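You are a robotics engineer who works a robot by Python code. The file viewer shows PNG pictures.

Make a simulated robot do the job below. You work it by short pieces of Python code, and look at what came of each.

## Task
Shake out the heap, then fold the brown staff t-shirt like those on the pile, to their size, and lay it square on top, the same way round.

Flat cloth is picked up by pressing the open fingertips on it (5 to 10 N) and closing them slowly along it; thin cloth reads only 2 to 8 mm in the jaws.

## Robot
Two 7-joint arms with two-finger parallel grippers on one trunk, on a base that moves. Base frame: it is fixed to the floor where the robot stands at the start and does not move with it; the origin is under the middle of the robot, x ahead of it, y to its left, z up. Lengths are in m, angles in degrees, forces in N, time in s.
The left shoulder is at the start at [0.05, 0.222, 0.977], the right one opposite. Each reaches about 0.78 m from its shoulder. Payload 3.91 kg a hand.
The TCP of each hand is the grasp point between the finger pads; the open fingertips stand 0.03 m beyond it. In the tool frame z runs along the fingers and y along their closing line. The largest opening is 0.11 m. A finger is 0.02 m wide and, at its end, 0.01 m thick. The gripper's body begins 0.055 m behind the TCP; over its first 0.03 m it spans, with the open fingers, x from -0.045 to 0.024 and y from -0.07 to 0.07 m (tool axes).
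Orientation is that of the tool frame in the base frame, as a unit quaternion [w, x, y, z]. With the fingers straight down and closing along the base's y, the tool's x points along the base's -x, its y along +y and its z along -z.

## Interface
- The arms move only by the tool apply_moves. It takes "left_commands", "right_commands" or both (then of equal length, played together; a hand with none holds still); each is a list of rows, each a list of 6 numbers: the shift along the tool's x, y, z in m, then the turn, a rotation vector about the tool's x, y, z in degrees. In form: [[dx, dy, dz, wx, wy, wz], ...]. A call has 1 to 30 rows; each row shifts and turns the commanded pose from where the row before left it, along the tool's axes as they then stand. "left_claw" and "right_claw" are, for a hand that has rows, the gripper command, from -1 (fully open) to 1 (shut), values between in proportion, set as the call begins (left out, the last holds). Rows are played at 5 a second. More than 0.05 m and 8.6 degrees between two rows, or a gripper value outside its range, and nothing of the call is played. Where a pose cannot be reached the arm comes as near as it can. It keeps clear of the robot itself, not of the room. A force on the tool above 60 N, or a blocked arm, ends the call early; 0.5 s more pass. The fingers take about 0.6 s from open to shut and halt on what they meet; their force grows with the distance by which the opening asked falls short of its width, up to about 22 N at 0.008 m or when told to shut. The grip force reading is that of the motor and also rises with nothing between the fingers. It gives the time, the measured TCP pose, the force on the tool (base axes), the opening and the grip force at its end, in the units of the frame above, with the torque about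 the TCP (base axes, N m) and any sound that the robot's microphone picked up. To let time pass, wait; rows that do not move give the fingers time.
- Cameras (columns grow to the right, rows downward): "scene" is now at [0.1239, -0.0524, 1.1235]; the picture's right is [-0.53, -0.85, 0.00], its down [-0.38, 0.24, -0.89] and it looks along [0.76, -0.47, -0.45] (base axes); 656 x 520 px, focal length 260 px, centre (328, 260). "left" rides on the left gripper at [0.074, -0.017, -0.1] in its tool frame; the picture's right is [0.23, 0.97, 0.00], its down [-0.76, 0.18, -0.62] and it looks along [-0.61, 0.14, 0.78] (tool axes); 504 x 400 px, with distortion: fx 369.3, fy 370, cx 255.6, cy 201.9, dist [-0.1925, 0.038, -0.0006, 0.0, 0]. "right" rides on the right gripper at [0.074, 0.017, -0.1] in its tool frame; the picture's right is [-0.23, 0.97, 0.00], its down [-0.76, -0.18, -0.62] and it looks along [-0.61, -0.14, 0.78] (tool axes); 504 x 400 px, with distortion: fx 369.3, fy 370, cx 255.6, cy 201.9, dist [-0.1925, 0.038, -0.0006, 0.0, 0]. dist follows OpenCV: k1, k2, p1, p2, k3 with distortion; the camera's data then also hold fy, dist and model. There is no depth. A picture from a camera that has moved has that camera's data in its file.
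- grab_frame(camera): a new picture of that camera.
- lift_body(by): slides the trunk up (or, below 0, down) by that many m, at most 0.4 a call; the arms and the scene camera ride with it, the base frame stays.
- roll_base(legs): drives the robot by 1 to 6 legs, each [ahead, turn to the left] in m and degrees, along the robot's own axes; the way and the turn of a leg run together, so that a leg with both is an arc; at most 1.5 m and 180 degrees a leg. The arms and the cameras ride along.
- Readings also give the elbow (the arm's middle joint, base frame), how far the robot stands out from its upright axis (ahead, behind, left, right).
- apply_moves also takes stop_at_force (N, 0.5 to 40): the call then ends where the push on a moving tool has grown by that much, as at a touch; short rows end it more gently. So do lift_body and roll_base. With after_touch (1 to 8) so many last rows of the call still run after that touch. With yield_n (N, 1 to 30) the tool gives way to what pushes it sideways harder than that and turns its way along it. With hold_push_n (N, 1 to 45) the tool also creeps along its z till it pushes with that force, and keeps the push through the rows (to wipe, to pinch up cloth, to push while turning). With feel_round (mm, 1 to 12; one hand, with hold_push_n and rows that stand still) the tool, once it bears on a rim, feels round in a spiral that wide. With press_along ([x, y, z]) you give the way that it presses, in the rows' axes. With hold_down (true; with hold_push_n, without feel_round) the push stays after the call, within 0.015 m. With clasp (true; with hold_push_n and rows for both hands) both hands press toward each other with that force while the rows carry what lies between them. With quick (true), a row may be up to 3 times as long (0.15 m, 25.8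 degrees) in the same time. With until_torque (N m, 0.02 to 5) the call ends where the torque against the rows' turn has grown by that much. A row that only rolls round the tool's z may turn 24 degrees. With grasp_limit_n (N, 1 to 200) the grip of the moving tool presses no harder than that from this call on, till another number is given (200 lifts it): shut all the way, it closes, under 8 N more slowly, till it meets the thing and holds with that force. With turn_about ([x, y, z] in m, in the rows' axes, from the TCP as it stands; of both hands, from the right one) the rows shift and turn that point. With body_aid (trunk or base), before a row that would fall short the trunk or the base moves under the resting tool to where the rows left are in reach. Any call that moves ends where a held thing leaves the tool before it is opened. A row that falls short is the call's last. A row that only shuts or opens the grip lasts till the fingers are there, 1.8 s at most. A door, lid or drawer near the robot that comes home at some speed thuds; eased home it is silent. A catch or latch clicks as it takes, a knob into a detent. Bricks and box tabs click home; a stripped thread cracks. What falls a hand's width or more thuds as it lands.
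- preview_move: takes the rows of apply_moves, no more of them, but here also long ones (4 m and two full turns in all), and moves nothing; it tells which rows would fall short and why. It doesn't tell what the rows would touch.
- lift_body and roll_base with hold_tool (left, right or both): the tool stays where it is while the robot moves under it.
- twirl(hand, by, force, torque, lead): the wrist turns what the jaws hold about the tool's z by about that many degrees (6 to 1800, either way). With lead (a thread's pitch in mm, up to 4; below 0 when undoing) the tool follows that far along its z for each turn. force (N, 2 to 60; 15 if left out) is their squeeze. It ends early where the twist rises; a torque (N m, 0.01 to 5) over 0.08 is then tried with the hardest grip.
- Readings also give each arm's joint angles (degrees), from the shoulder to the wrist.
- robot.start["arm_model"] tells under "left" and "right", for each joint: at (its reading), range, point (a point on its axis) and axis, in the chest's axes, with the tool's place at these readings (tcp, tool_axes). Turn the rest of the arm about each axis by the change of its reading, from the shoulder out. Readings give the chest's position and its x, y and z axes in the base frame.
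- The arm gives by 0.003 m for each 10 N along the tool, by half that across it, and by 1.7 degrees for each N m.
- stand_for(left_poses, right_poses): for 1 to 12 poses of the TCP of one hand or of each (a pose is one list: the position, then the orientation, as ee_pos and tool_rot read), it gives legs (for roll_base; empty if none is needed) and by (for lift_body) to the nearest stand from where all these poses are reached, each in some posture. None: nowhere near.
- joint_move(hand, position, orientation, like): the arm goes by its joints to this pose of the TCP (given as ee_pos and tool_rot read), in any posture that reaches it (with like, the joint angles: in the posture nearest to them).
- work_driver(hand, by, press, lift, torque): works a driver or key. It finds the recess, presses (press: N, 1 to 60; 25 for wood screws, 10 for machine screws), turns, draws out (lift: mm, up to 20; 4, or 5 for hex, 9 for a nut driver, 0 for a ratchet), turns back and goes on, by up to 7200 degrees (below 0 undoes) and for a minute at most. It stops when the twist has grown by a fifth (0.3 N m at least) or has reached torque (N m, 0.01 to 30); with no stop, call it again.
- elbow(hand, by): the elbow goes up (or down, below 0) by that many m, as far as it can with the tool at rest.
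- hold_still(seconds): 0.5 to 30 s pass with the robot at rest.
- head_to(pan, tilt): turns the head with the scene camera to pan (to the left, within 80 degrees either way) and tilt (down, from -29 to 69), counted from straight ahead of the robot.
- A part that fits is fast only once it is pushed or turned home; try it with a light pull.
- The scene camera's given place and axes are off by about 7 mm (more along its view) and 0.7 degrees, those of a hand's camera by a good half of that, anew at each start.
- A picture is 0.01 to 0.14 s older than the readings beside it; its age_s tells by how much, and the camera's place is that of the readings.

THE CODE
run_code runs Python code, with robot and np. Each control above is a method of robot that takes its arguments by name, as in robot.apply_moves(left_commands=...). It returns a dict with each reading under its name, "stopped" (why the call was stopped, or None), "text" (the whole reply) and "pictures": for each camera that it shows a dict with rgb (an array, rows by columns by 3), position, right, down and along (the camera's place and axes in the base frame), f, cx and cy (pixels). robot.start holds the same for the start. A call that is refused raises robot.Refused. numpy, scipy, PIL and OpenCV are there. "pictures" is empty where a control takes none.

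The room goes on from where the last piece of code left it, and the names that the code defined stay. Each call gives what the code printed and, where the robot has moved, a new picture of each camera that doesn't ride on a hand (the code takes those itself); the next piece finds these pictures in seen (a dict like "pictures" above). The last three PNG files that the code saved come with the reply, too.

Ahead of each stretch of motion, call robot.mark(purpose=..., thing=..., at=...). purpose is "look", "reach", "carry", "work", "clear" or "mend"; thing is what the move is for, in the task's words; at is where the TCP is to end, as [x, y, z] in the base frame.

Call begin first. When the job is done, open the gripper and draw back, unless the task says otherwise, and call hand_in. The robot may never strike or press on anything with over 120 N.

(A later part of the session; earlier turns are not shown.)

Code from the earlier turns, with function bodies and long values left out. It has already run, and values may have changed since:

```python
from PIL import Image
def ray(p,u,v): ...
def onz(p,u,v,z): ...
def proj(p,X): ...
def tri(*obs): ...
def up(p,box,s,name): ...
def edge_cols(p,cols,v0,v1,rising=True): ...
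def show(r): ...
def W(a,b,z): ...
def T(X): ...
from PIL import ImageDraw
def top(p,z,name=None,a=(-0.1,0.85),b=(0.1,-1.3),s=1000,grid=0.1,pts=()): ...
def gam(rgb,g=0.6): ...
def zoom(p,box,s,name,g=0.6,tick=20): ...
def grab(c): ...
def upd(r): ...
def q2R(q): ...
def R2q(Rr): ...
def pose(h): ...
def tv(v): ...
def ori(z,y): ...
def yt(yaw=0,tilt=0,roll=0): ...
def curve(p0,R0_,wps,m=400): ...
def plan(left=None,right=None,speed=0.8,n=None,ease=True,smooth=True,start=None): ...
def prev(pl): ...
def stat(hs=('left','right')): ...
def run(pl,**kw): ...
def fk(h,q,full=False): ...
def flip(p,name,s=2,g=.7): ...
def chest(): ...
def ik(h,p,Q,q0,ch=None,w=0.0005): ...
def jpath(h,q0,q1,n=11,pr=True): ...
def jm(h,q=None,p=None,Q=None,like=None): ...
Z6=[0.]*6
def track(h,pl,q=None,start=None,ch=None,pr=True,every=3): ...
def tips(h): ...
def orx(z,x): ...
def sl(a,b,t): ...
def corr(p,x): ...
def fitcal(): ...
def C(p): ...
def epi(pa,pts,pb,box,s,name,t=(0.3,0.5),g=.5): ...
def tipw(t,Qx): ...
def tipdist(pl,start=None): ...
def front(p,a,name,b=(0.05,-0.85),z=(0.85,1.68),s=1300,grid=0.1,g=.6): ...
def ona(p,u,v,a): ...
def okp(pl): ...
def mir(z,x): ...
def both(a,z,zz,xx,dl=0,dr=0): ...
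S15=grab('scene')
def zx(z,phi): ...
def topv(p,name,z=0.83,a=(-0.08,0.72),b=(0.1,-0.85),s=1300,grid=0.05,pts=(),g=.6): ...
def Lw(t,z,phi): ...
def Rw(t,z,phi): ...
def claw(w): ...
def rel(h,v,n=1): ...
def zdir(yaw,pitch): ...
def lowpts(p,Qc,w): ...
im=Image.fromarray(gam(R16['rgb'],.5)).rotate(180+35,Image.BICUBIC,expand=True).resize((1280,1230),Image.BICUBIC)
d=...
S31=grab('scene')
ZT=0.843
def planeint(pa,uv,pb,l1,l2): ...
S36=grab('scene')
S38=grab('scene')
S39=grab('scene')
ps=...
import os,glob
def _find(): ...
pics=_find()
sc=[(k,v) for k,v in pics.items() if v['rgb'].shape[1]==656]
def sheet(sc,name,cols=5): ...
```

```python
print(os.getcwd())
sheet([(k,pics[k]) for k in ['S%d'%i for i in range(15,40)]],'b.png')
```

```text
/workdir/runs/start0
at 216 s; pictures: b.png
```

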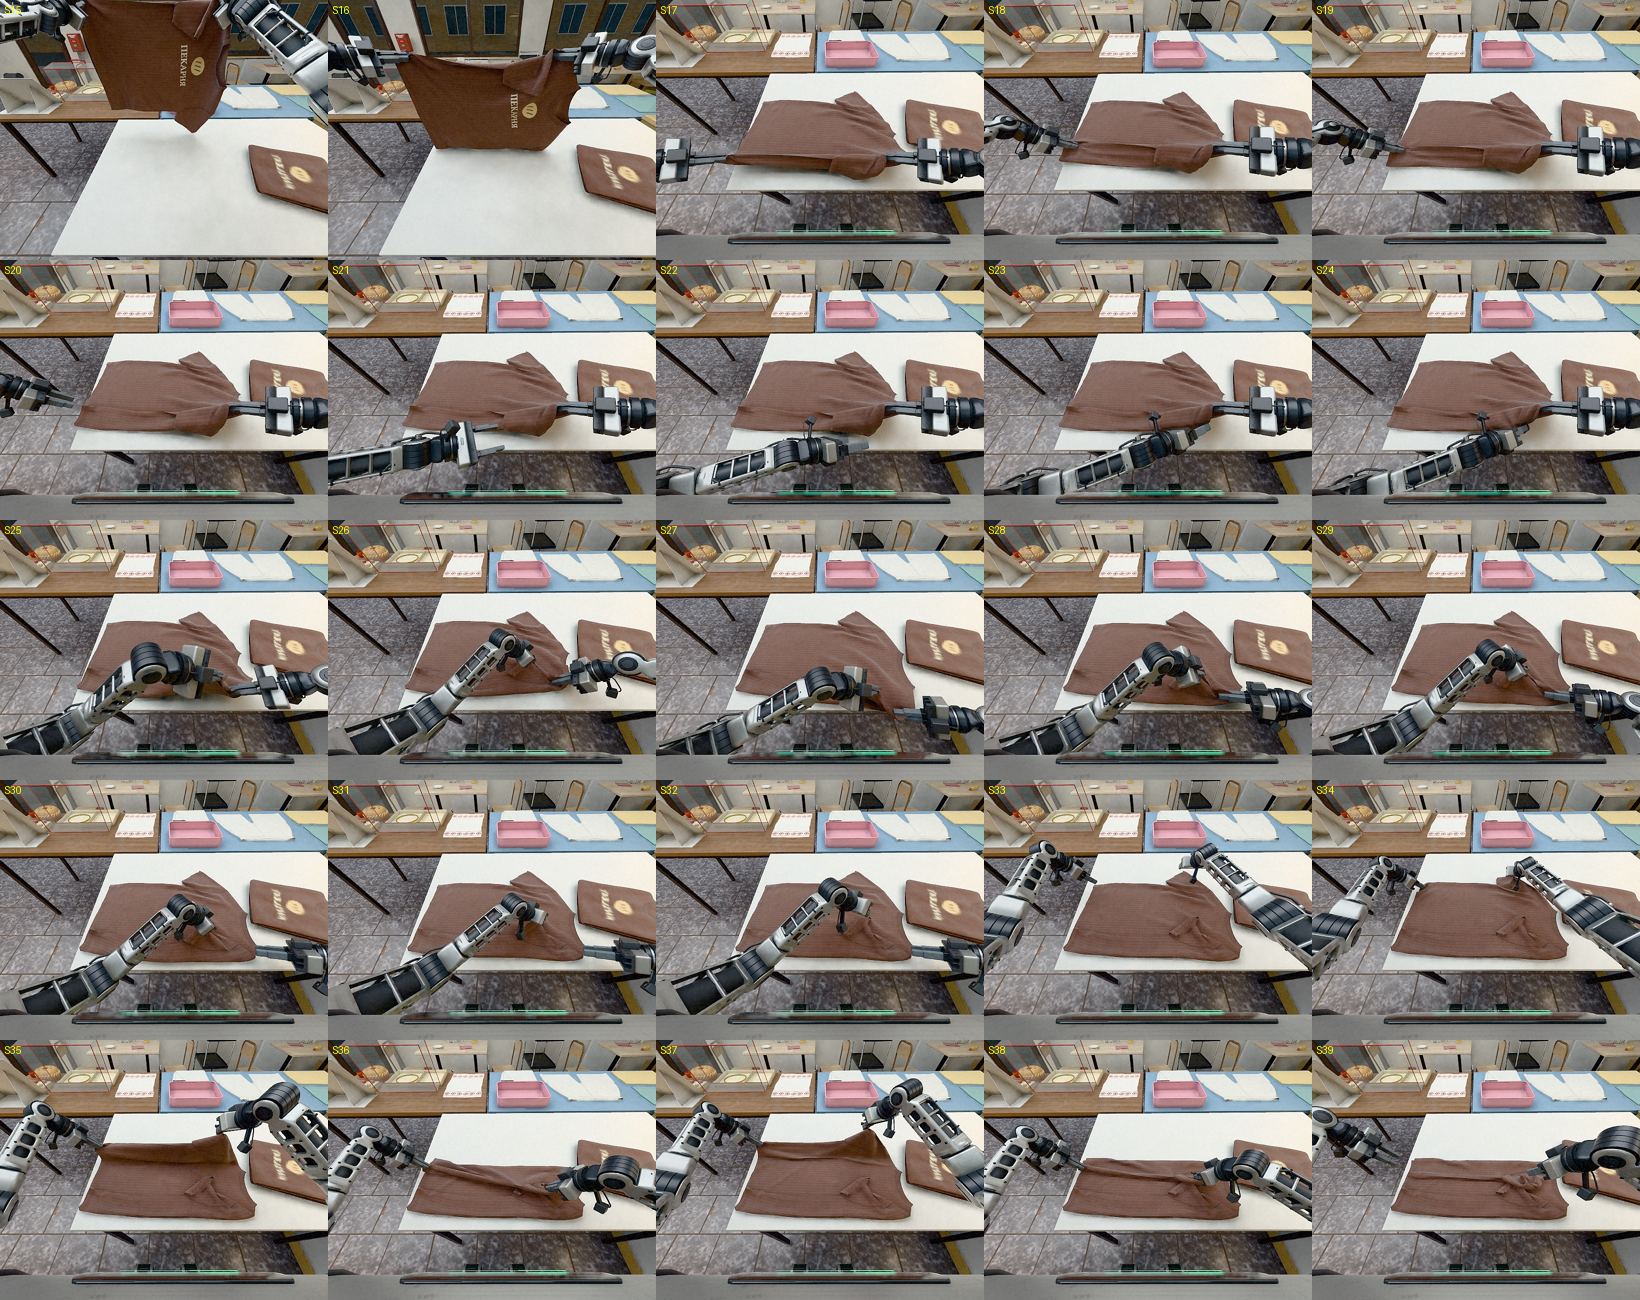

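```python
topv(C(S31),'a.png',z=0.848,a=(-0.05,0.65),b=(0.05,-0.8),s=1400)
topv(C(S39),'b.png',z=0.848,a=(-0.05,0.45),b=(0.05,-0.8),s=1400)
zoom(S15,(150,0,500,290),3.5,'c.png')
```

```text
at 216 s; pictures: a.png, b.png, c.png
```

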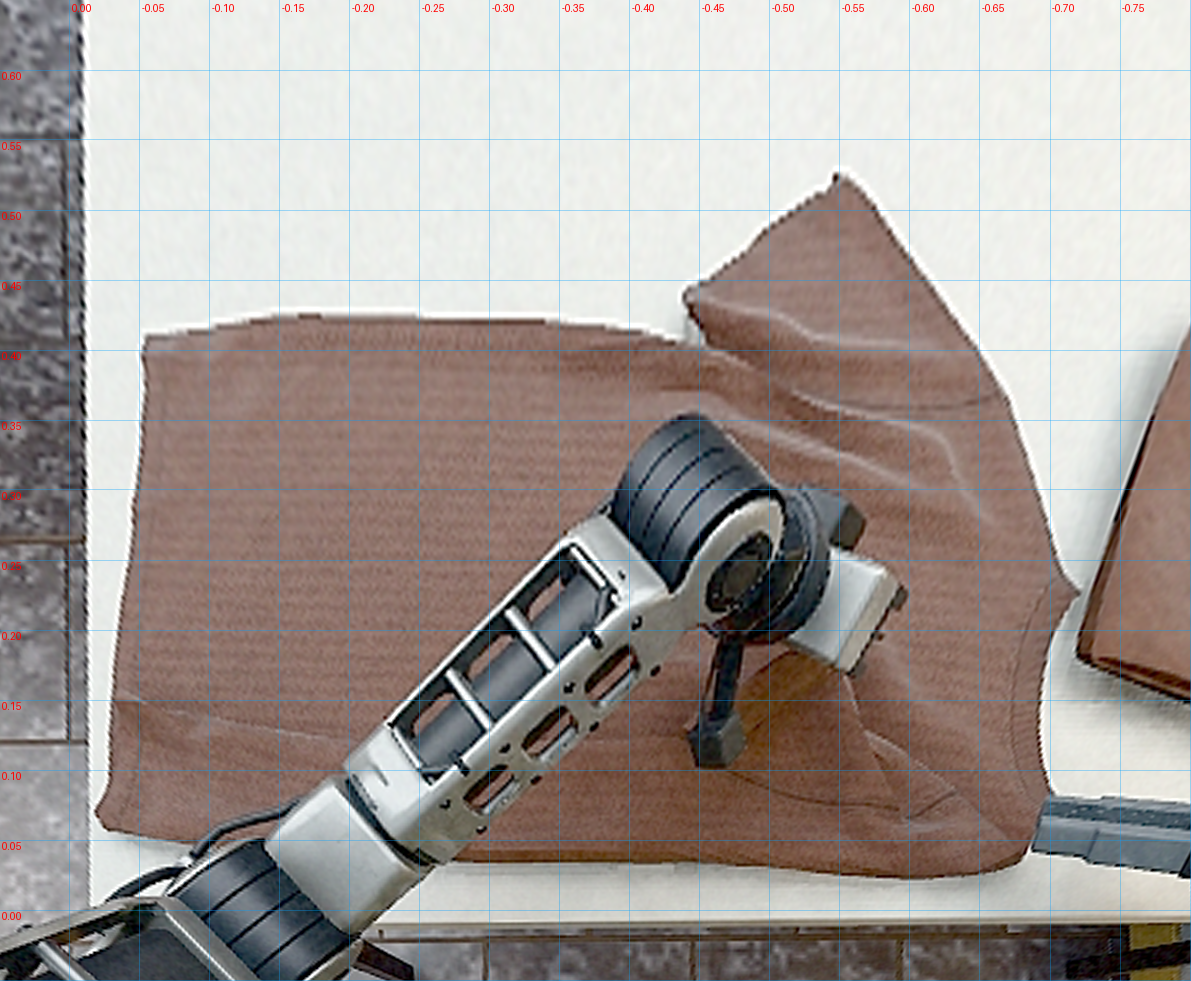

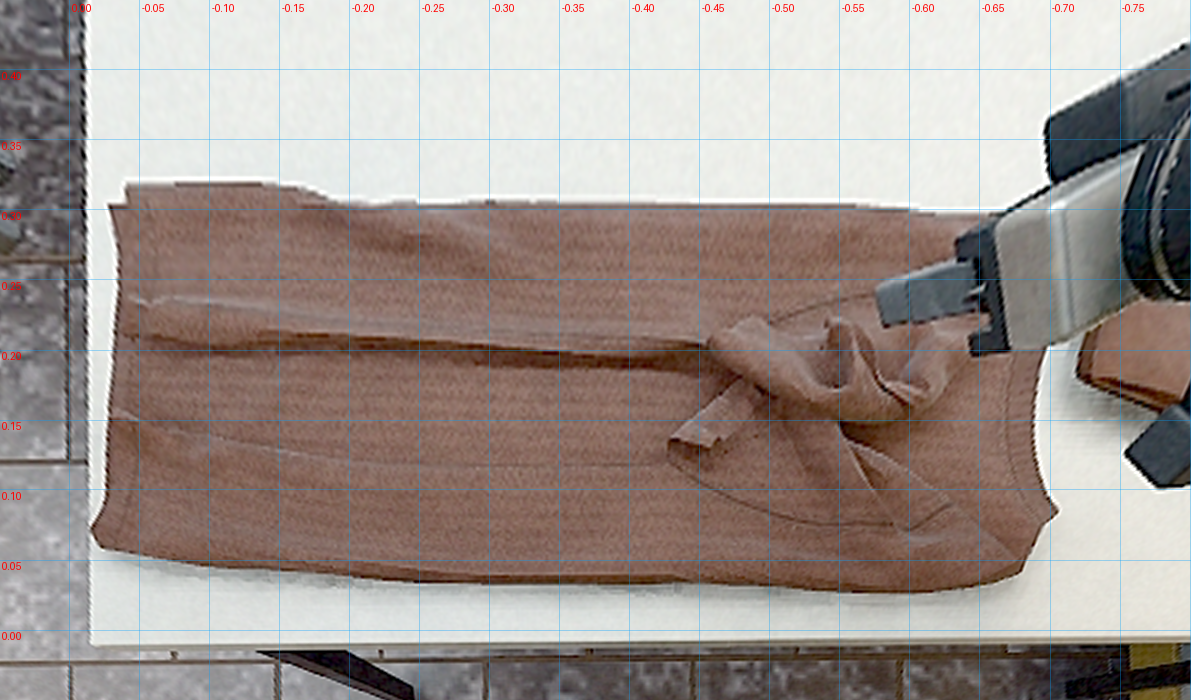

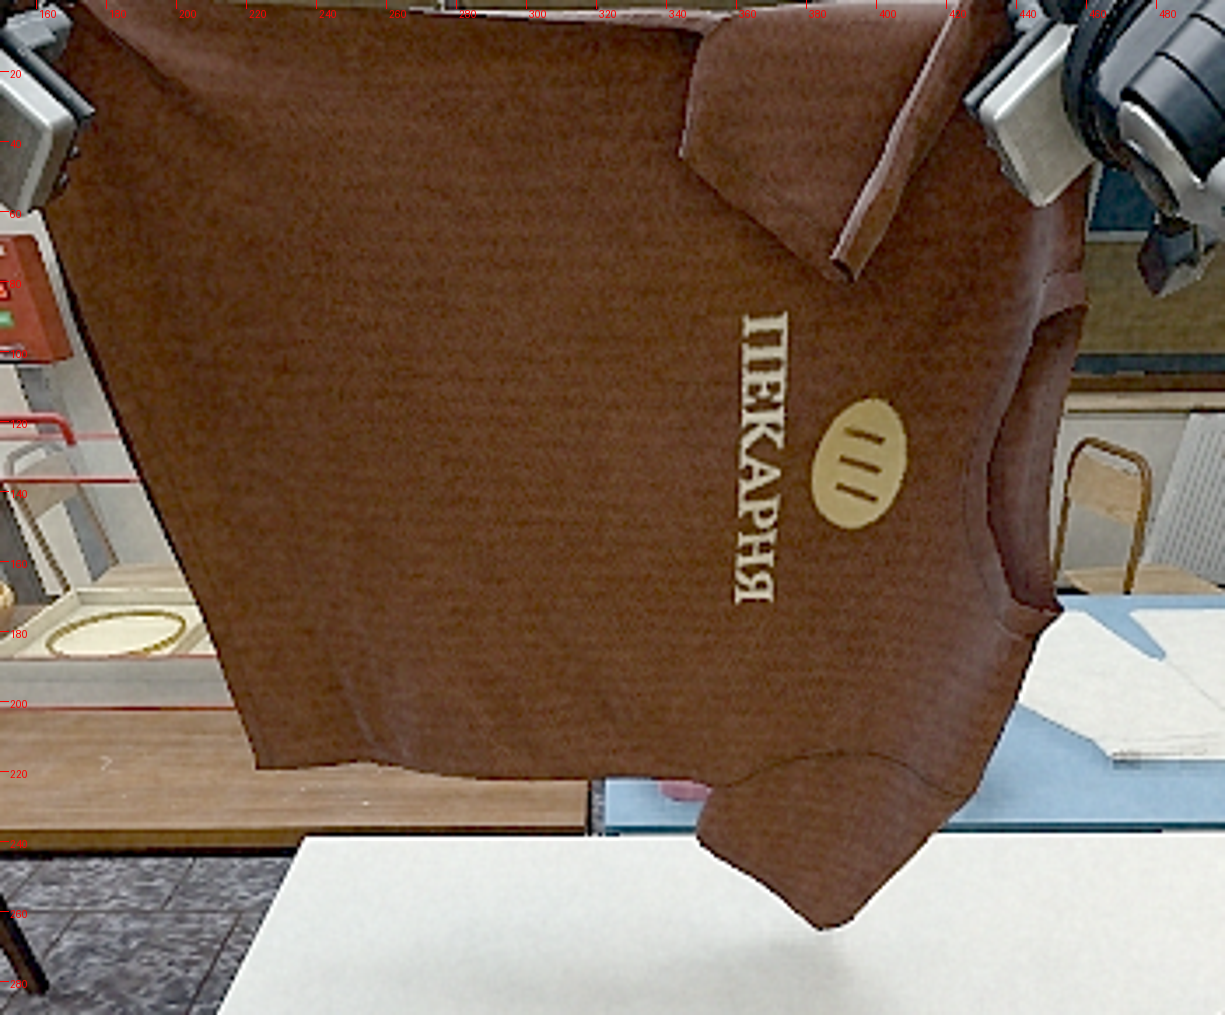

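```python
wp=[tipw((0.145,-0.515,ZT+0.085),yt(52,28)),tipw((0.225,-0.492,ZT+0.135),yt(42,28)),tipw((0.315,-0.485,ZT+0.15),yt(33,30)),tipw((0.385,-0.49,ZT+0.128),yt(28,32))]
pl=plan(right=wp,speed=0.6)
print(len(pl['right_commands']))
if okp(pl):
    robot.mark(purpose='mend',thing='far side fold of the brown t-shirt',at=list(map(float,wp[-1][0])))
    run(pl); stat()
    S40=grab('scene'); ps=C(S40); pr_=grab('right')
    topv(ps,'a.png',z=0.848,a=(-0.05,0.55),b=(0.05,-0.8),s=1500)
    zoom(pr_,(0,0,504,400),2,'b.png')
    zoom(grab('left'),(0,0,504,400),2,'c.png')
```

```text
14
14 rows: every row is in reach
["right joints allow a turn about the tool's z of: [200.0, -200.0]"]
left T [ 0.2268 -0.0175  0.9676] z [ 0.04 -0.53 -0.85] y [ 1.    0.08 -0.  ] F [-0.1, 0.0, -2.1] w 0.0295 g 0.1 q [26.3, 49.4, -11.9, 85.3, 83.5, -97.6, -75.0] elb [-0.06  0.09  1.07]
right T [ 0.371  -0.4983  0.9973] z [ 0.47  0.25 -0.85] y [-0.47  0.88 -0.  ] F [-1.7, -1.3, 0.7] w 0.0044 g 6.3 q [50.4, 26.6, -42.6, 85.8, 45.6, -77.9, 9.4] elb [ 0.05 -0.7   1.08]
t 218.7 stopped None chest [-0.2165 -0.3588  1.2375] hd -9.5
at 219 s; pictures: scene, a.png, b.png, c.png
```

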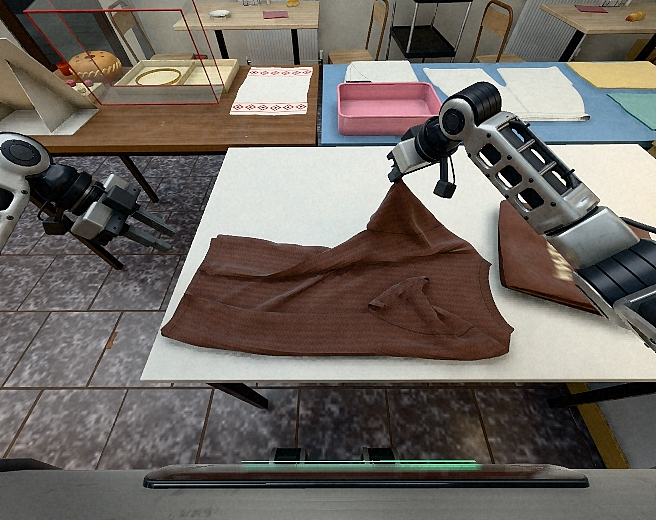

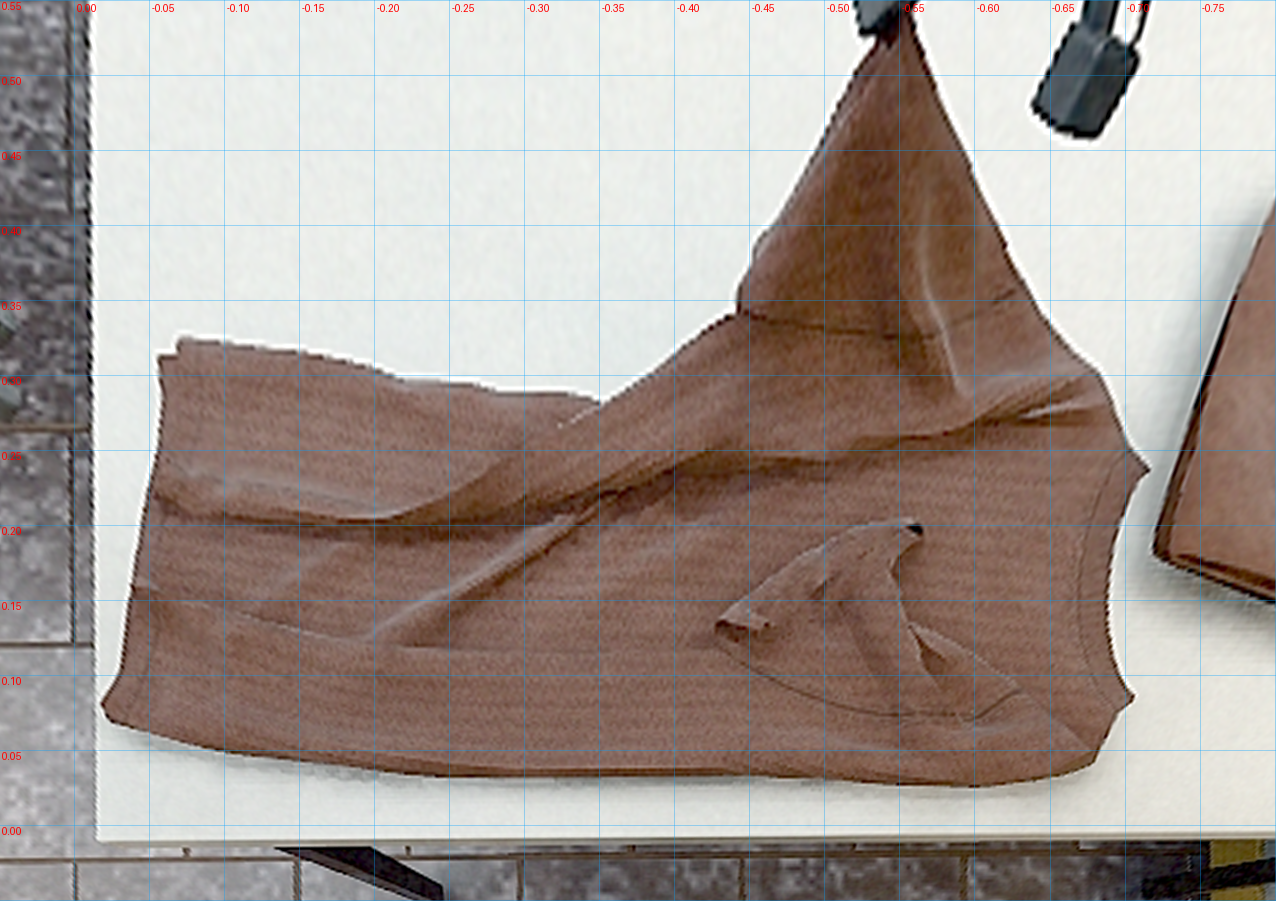

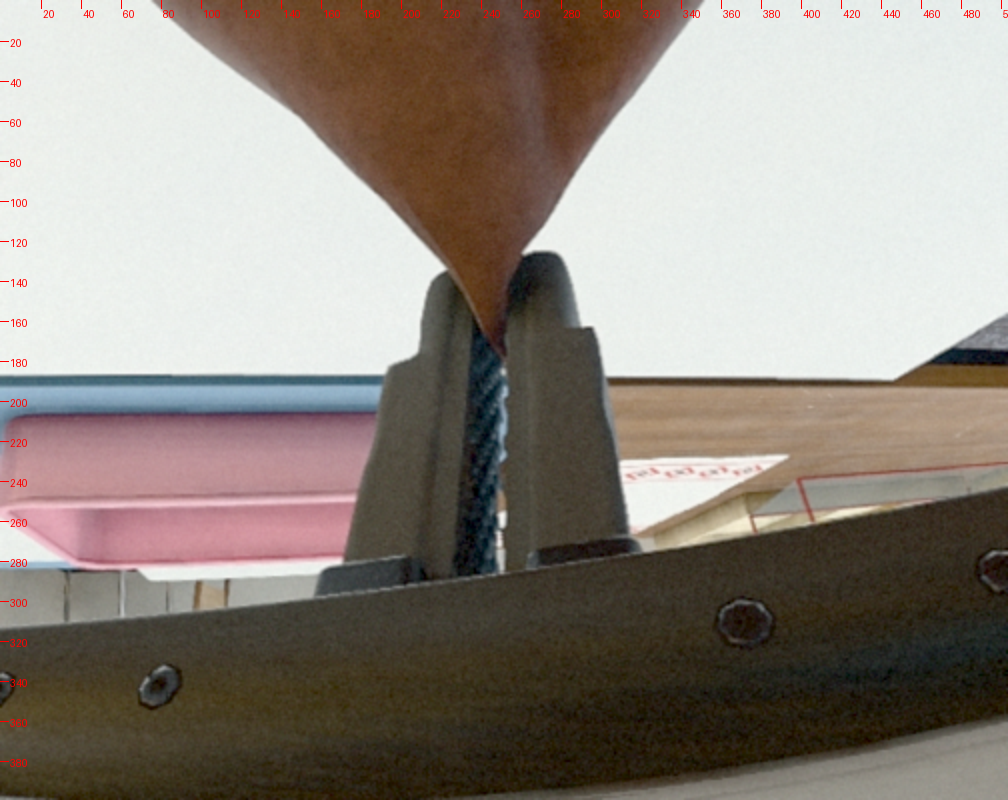

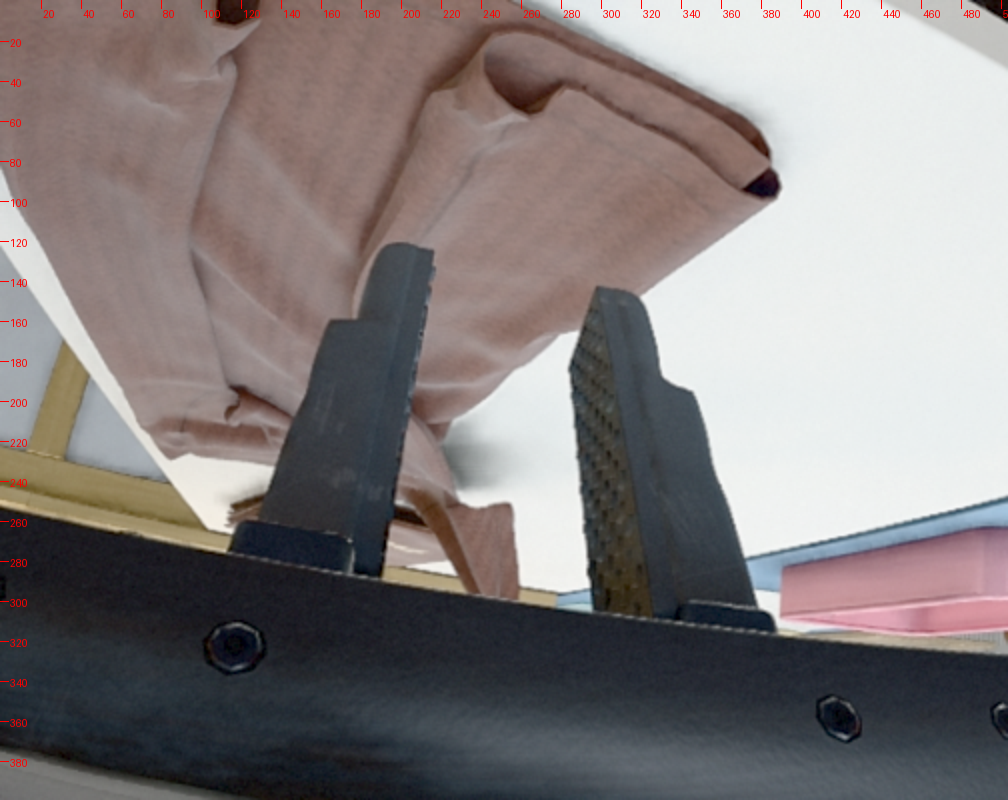

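```python
wp=[tipw((0.42,-0.51,ZT+0.165),yt(26,34)),tipw((0.465,-0.525,ZT+0.145),yt(24,36))]
pl=plan(right=wp,speed=0.45)
print(len(pl['right_commands']))
if okp(pl):
    robot.mark(purpose='mend',thing='far side fold of the brown t-shirt',at=list(map(float,wp[-1][0])))
    run(pl); stat()
    S41=grab('scene'); ps=C(S41); L26=grab('left')
    topv(ps,'a.png',z=0.848,a=(-0.05,0.55),b=(0.05,-0.8),s=1500)
    zoom(L26,(0,0,504,400),2,'c.png')
```

```text
7
7 rows: every row is in reach
["right joints allow a turn about the tool's z of: [210.0, -180.0]"]
left T [ 0.2267 -0.0176  0.9676] z [ 0.04 -0.53 -0.85] y [ 1.    0.08 -0.  ] F [0.0, 0.0, -2.0] w 0.0295 g 0.1 q [26.3, 49.4, -11.9, 85.3, 83.5, -97.6, -75.0] elb [-0.06  0.09  1.07]
right T [ 0.4484 -0.5327  1.0119] z [ 0.54  0.24 -0.81] y [-0.4   0.91 -0.  ] F [-1.4, -1.2, 1.0] w 0.0044 g 5.9 q [58.3, 21.6, -40.2, 64.5, 46.5, -69.2, -0.4] elb [ 0.08 -0.68  1.1 ]
t 220.9 stopped None chest [-0.2166 -0.359   1.2375] hd -9.5
at 221 s; pictures: scene, a.png, c.png
```

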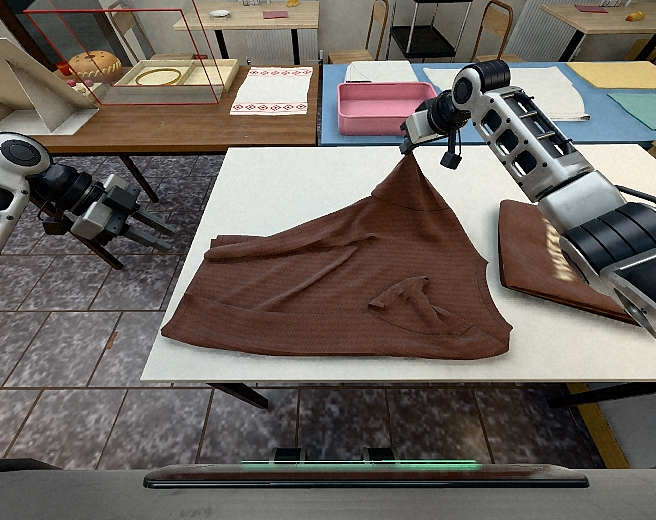

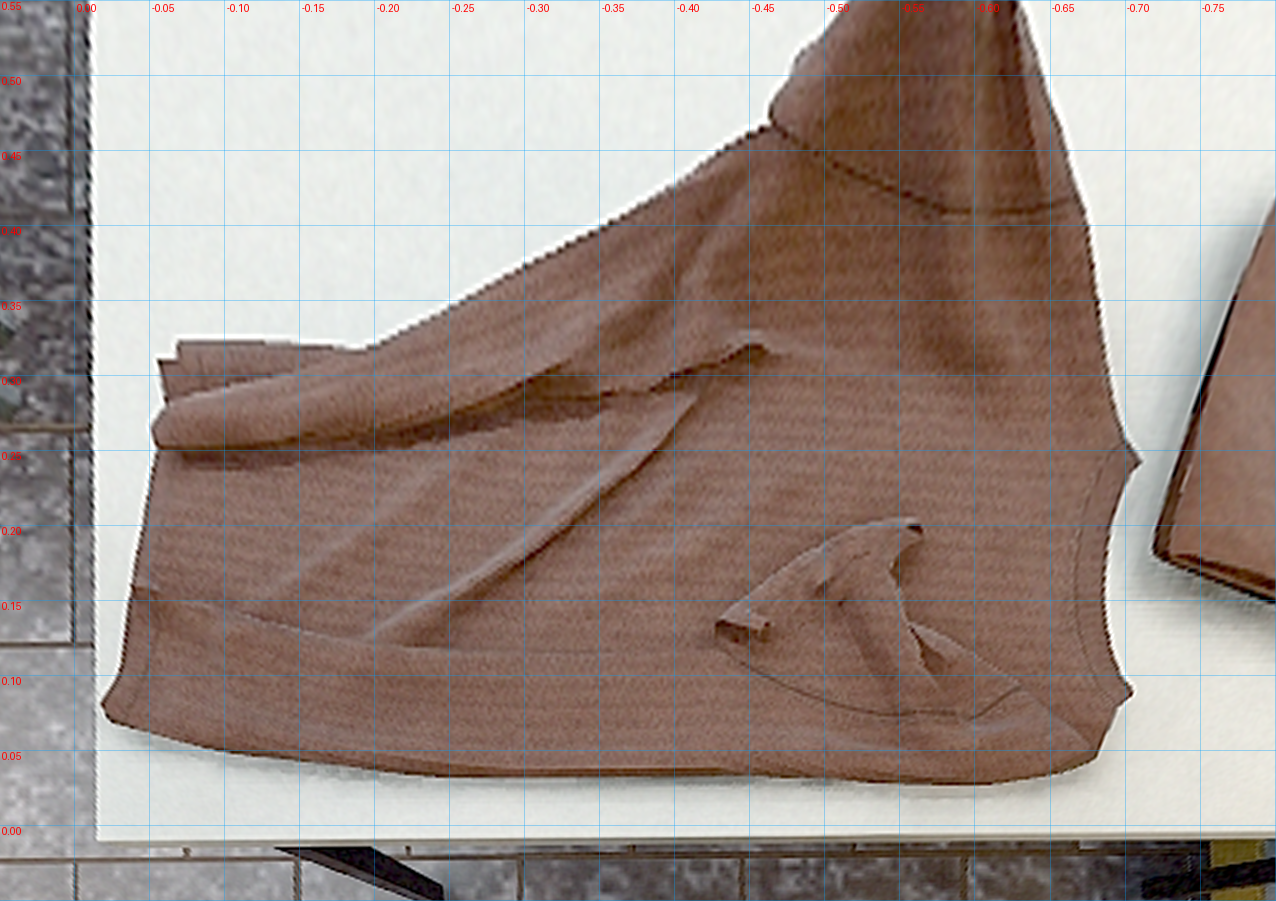

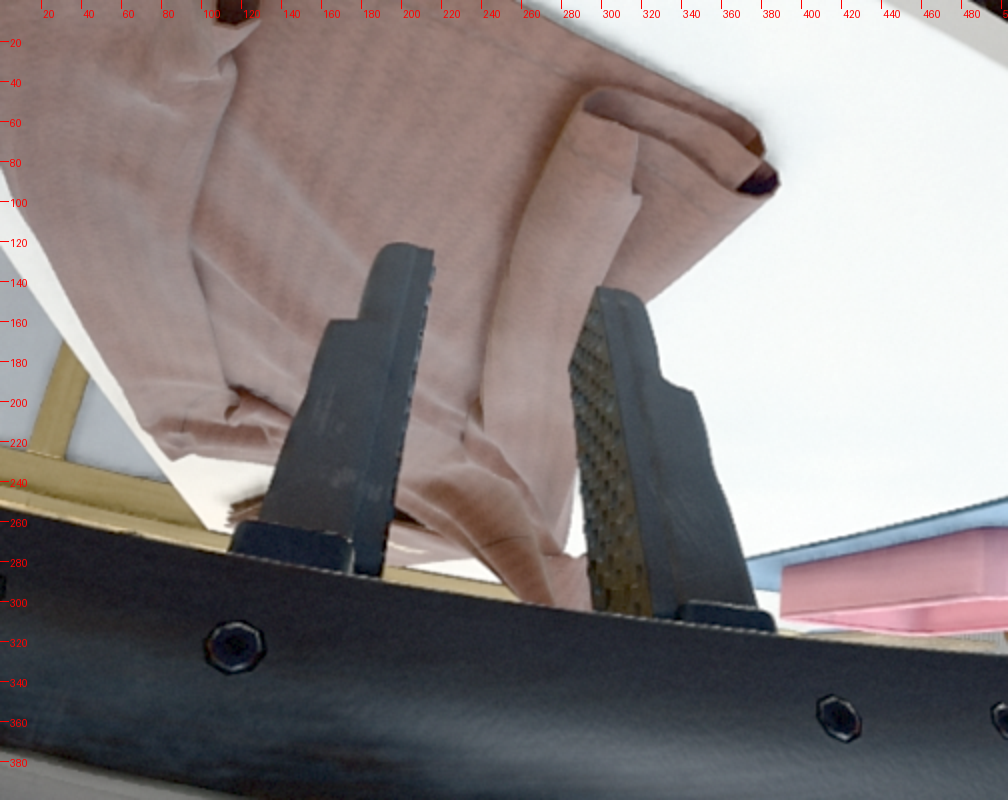

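```python
zoom(ps,(180,215,290,295),10,'a.png',tick=10)
zoom(L26,(260,20,420,140),7,'b.png',tick=10)
for z in (0.85,0.86,0.87,0.88): print(z,T(onz(L26,317,65,z)).round(3),T(onz(L26,290,51,z)).round(3),T(onz(L26,319,98,z)).round(3))
```

```text
0.85 [ 0.269 -0.074  0.85 ] [ 0.249 -0.07   0.85 ] [ 0.285 -0.106  0.85 ]
0.86 [ 0.265 -0.064  0.86 ] [ 0.246 -0.06   0.86 ] [ 0.28  -0.093  0.86 ]
0.87 [ 0.261 -0.053  0.87 ] [ 0.243 -0.049  0.87 ] [ 0.274 -0.081  0.87 ]
0.88 [ 0.256 -0.043  0.88 ] [ 0.24  -0.039  0.88 ] [ 0.269 -0.068  0.88 ]
at 221 s; pictures: a.png, b.png
```

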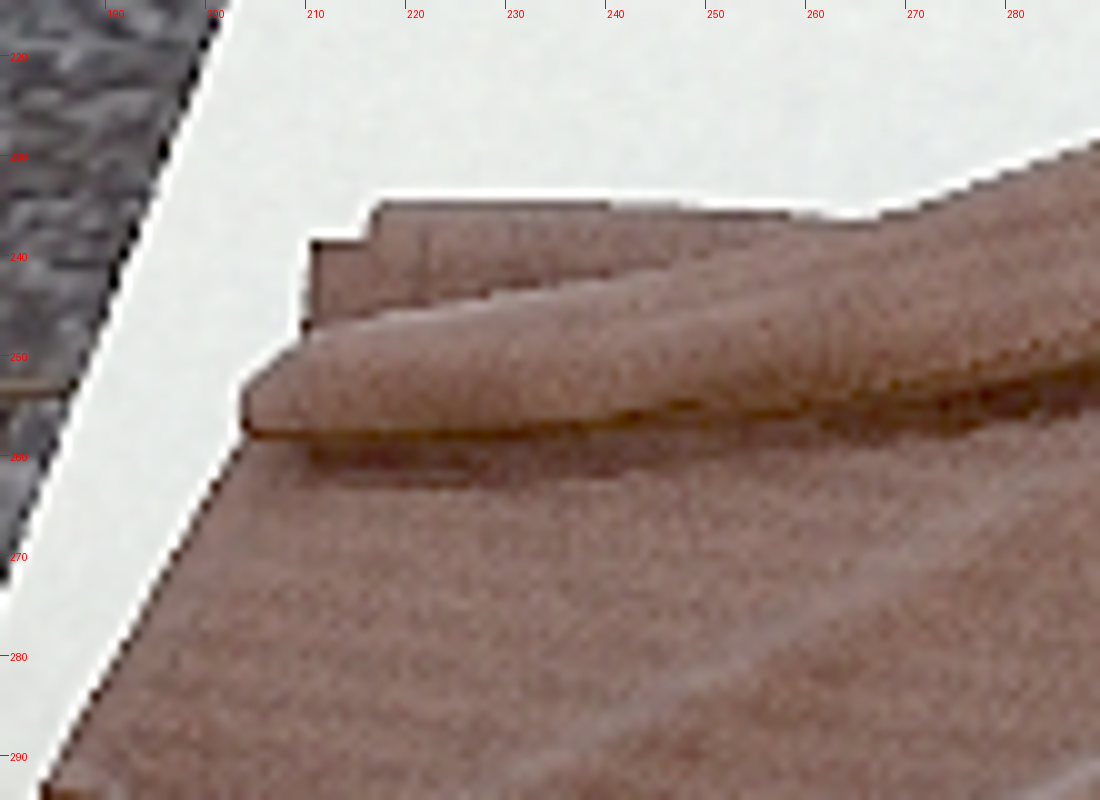

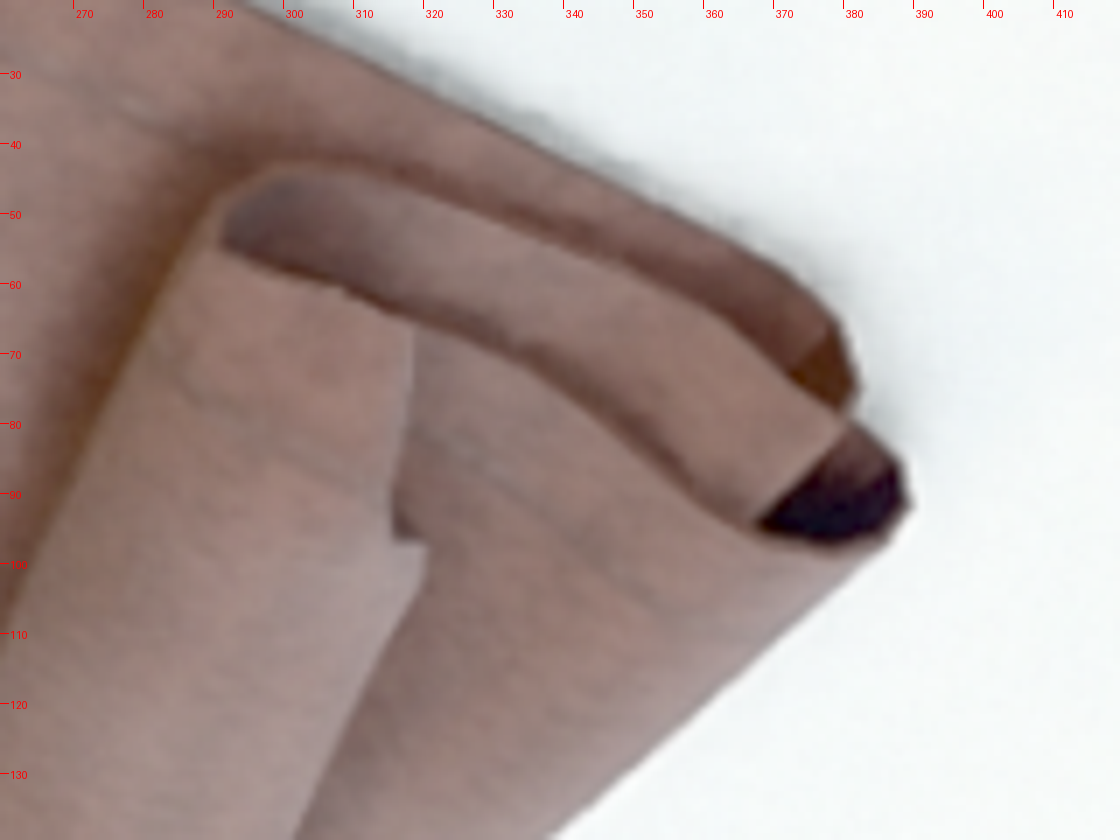

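```python
for o1,o2 in (((317,65),(209,249)),((290,52),(203.5,255.5)),((378,79),(210.5,238.5)),((386,96),(217,235))):
    X,e=tri((L26,*o1),(ps,*o2)); print(T(X).round(3),np.round(e,4))
for z in (0.845,0.85,0.86): print(z,T(onz(ps,209,249,z)).round(3),T(onz(ps,203.5,256,z)).round(3),T(onz(L26,330,36,z)).round(3))
print([T(t).round(3) for t in tips('left')])
```

```text
[ 0.267 -0.066  0.859] [0.0019 0.0019]
[ 0.247 -0.06   0.862] [0.0015 0.0015]
[ 0.304 -0.06   0.858] [0.001 0.001]
[ 0.317 -0.072  0.857] [0.0021 0.0021]
0.845 [ 0.28  -0.058  0.845] [ 0.26  -0.05   0.845] [ 0.268 -0.053  0.845]
0.85 [ 0.277 -0.061  0.85 ] [ 0.256 -0.053  0.85 ] [ 0.266 -0.048  0.85 ]
0.86 [ 0.269 -0.066  0.86 ] [ 0.249 -0.059  0.86 ] [ 0.262 -0.039  0.86 ]
[array([ 0.248, -0.032,  0.942]), array([ 0.208, -0.035,  0.942])]
at 221 s; pictures: none, as the robot has not moved
```

```python
topv(C(S36),'a.png',z=0.848,a=(-0.05,0.45),b=(0.05,-0.8),s=1400)
topv(C(S38),'b.png',z=0.848,a=(-0.05,0.45),b=(0.05,-0.8),s=1400)
for nm in ('R27','R28','L22','L24','L21','L23'):
    p=pics[nm]; 
    M=np.array([p['right'],p['down'],p['along']]).T
    if nm[0]=='R': Mt=np.array([[-0.23,0.97,0],[-0.76,-0.18,-0.62],[-0.61,-0.14,0.78]]).T; off=np.array([0.074,0.017,-0.1])
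    else: Mt=np.array([[0.23,0.97,0],[-0.76,0.18,-0.62],[-0.61,0.14,0.78]]).T; off=np.array([0.074,-0.017,-0.1])
    Q=M@np.linalg.inv(Mt); tip=np.array(p['position'])-Q@off+Q@[0,0,0.03]
    print(nm,T(tip).round(3))
```

```text
R27 [ 0.13  -0.557  0.9  ]
R28 [ 0.188 -0.546  0.888]
L22 [ 0.252 -0.052  0.867]
L24 [ 0.247 -0.052  0.869]
L21 [ 0.325 -0.058  0.922]
L23 [ 0.366 -0.059  0.897]
at 221 s; pictures: a.png, b.png
```

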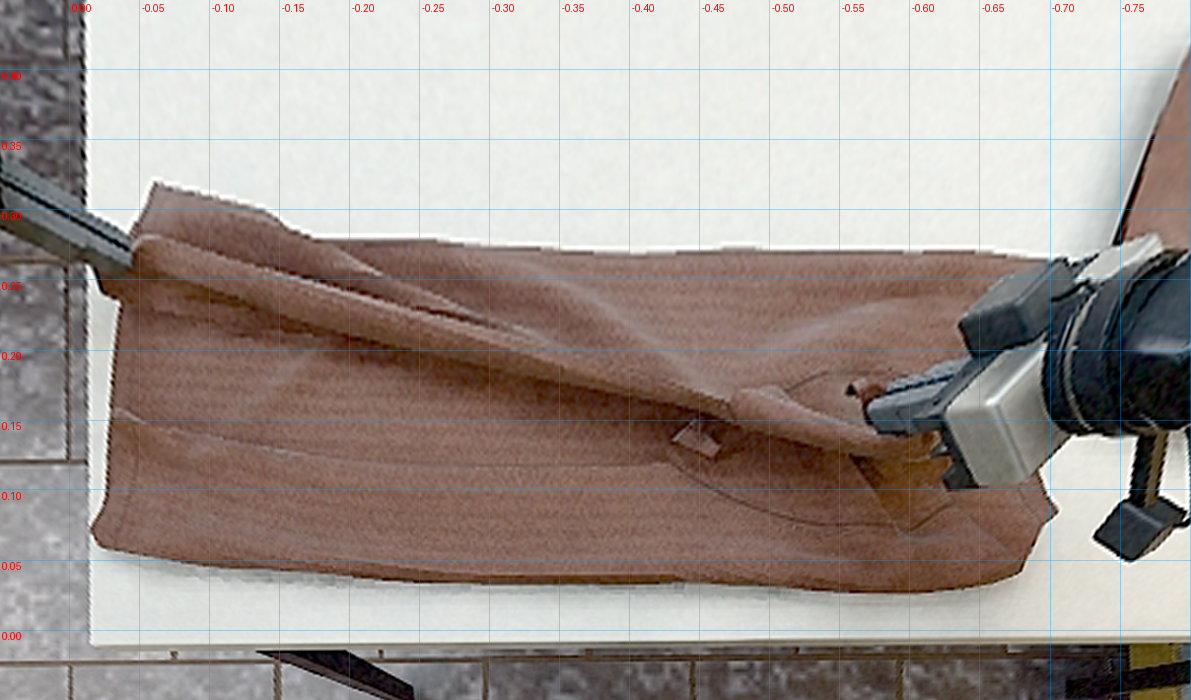

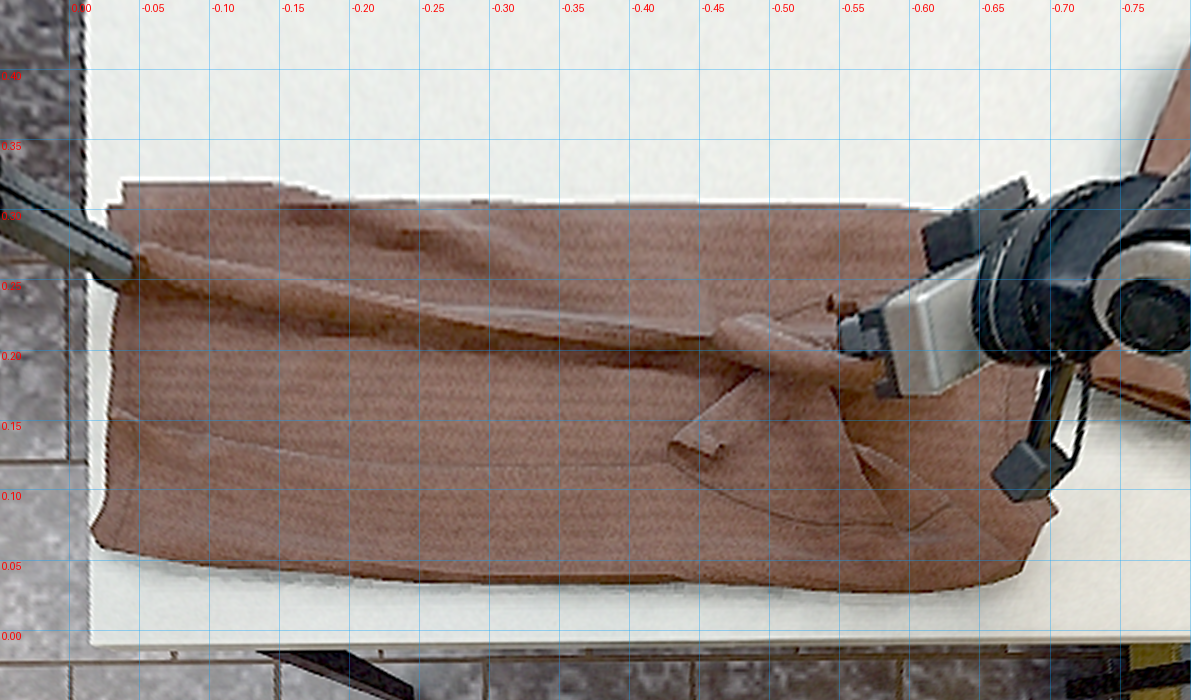

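```python
QL=orx(*zx(zdir(85,58),0))
wp=[tipw((0.25,-0.058,0.89),QL),tipw((0.257,-0.077,0.8555),QL)]
pl=plan(left=wp,speed=0.5)
print(lowpts(*wp[-1],0.04))
if okp(pl):
    robot.mark(purpose='reach',thing='hem end of the far side flap',at=list(map(float,wp[-1][0])))
    run(pl,left_claw=claw(0.042)); stat()
    L27=grab('left')
    run({'left_commands':[Z6]*3},left_claw=1,grasp_limit_n=22); stat()
    L28=grab('left')
    zoom(L27,(100,0,420,260),3,'a.png'); zoom(L28,(100,0,420,260),3,'b.png')
```

```text
[array([ 0.236, -0.07 ,  0.85 ]), array([ 0.182, -0.018,  0.915]), array([0.205, 0.061, 0.896])]
7 rows: every row is in reach
["left joints allow a turn about the tool's z of: [90.0, -270.0]"]
left T [ 0.2556 -0.0609  0.8805] z [ 0.05 -0.53 -0.85] y [1.   0.09 0.01] F [-0.1, 0.7, -1.9] w 0.0415 g 0.1 q [27.7, 39.3, -19.5, 74.8, 74.5, -87.7, -80.1] elb [-0.04  0.05  1.04]
right T [ 0.4483 -0.5325  1.0122] z [ 0.54  0.24 -0.81] y [-0.41  0.91  0.  ] F [-1.0, -1.2, 0.8] w 0.0044 g 6.1 q [58.3, 21.7, -40.2, 64.6, 46.5, -69.2, -0.2] elb [ 0.08 -0.68  1.1 ]
t 223.5 stopped None chest [-0.2166 -0.359   1.2375] hd -9.5
["left joints allow a turn about the tool's z of: [90.0, -270.0]"]
left T [ 0.2556 -0.0609  0.8807] z [ 0.05 -0.52 -0.85] y [1.   0.09 0.01] F [-0.2, 0.7, -1.9] w 0.0042 g 22.0 q [27.7, 39.3, -19.5, 74.8, 74.5, -87.7, -80.0] elb [-0.04  0.05  1.04]
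right T [ 0.4483 -0.5325  1.0122] z [ 0.54  0.24 -0.81] y [-0.41  0.91  0.  ] F [-1.1, -1.2, 0.8] w 0.0044 g 6.2 q [58.3, 21.7, -40.2, 64.6, 46.5, -69.2, -0.2] elb [ 0.08 -0.68  1.1 ]
t 224.7 stopped None chest [-0.2166 -0.359   1.2375] hd -9.5
at 225 s; pictures: scene, a.png, b.png
```

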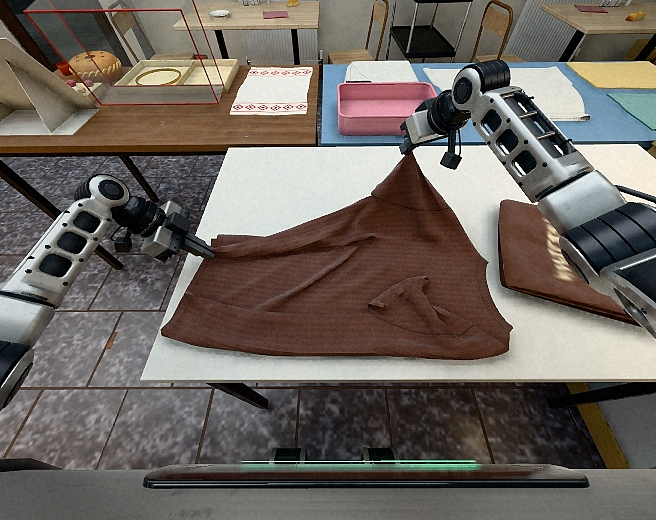

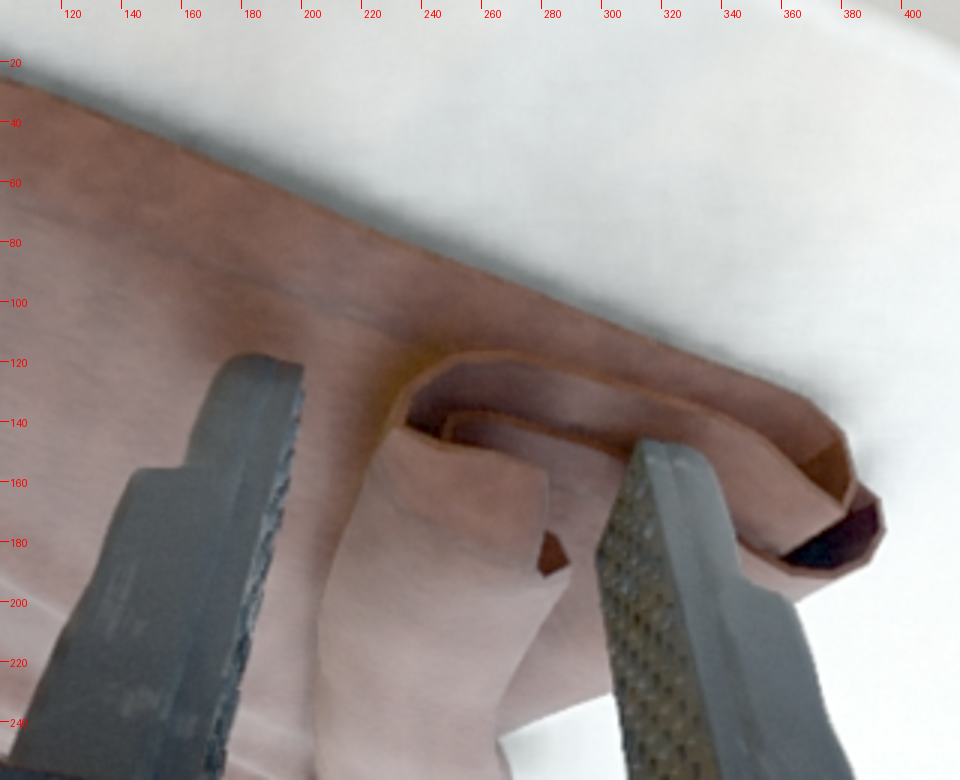

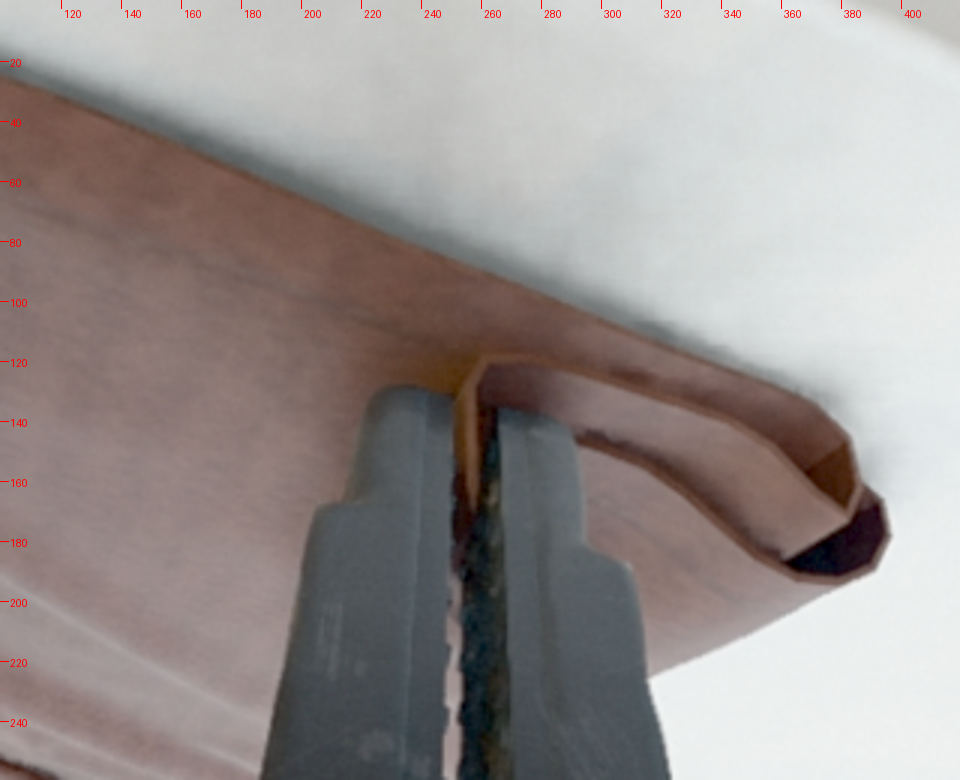

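```python
lw=[tipw((0.29,-0.068,ZT+0.045),QL),tipw((0.312,-0.063,ZT+0.062),QL),tipw((0.292,-0.061,ZT+0.048),QL),tipw((0.27,-0.06,ZT+0.03),QL)]
rw=[tipw((0.395,-0.53,ZT+0.178),yt(27,33)),tipw((0.32,-0.535,ZT+0.188),yt(32,30)),tipw((0.255,-0.535,ZT+0.135),yt(38,28)),tipw((0.195,-0.535,ZT+0.075),yt(44,28))]
pl=plan(left=lw,right=rw,speed=0.45)
print(len(pl['right_commands']),tipdist(pl))
if okp(pl):
    robot.mark(purpose='work',thing='far side and sleeve of the brown t-shirt',at=list(map(float,rw[-1][0])))
    run(pl); stat()
    S42=grab('scene'); ps=C(S42); L29=grab('left'); R32=grab('right')
    topv(ps,'a.png',z=0.848,a=(-0.05,0.45),b=(0.05,-0.8),s=1500)
    zoom(R32,(0,0,504,400),2,'b.png'); zoom(L29,(0,0,504,400),2,'c.png')
```

```text
17 [0.509 0.504 0.499 0.494 0.491 0.488 0.488 0.489 0.488 0.487 0.485 0.483 0.483 0.483 0.483 0.483 0.483]
17 rows: every row is in reach
["left joints allow a turn about the tool's z of: [90.0, -270.0]", "right joints allow a turn about the tool's z of: [210.0, -190.0]"]
left T [ 0.2685 -0.0434  0.8982] z [ 0.04 -0.53 -0.85] y [ 1.    0.09 -0.01] F [-0.6, -0.1, -1.5] w 0.0042 g 21.9 q [32.2, 39.7, -19.4, 70.2, 75.4, -91.0, -82.1] elb [-0.03  0.05  1.05]
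right T [ 0.1846 -0.5447  0.9441] z [ 0.34  0.33 -0.88] y [-0.7   0.72 -0.  ] F [-0.7, -1.1, 0.6] w 0.0044 g 6.7 q [22.6, 53.6, -37.5, 123.3, 54.1, -72.2, 5.6] elb [-0.08 -0.81  1.07]
t 228.5 stopped None chest [-0.2167 -0.3589  1.237 ] hd -9.5
at 229 s; pictures: scene, a.png, b.png, c.png
```

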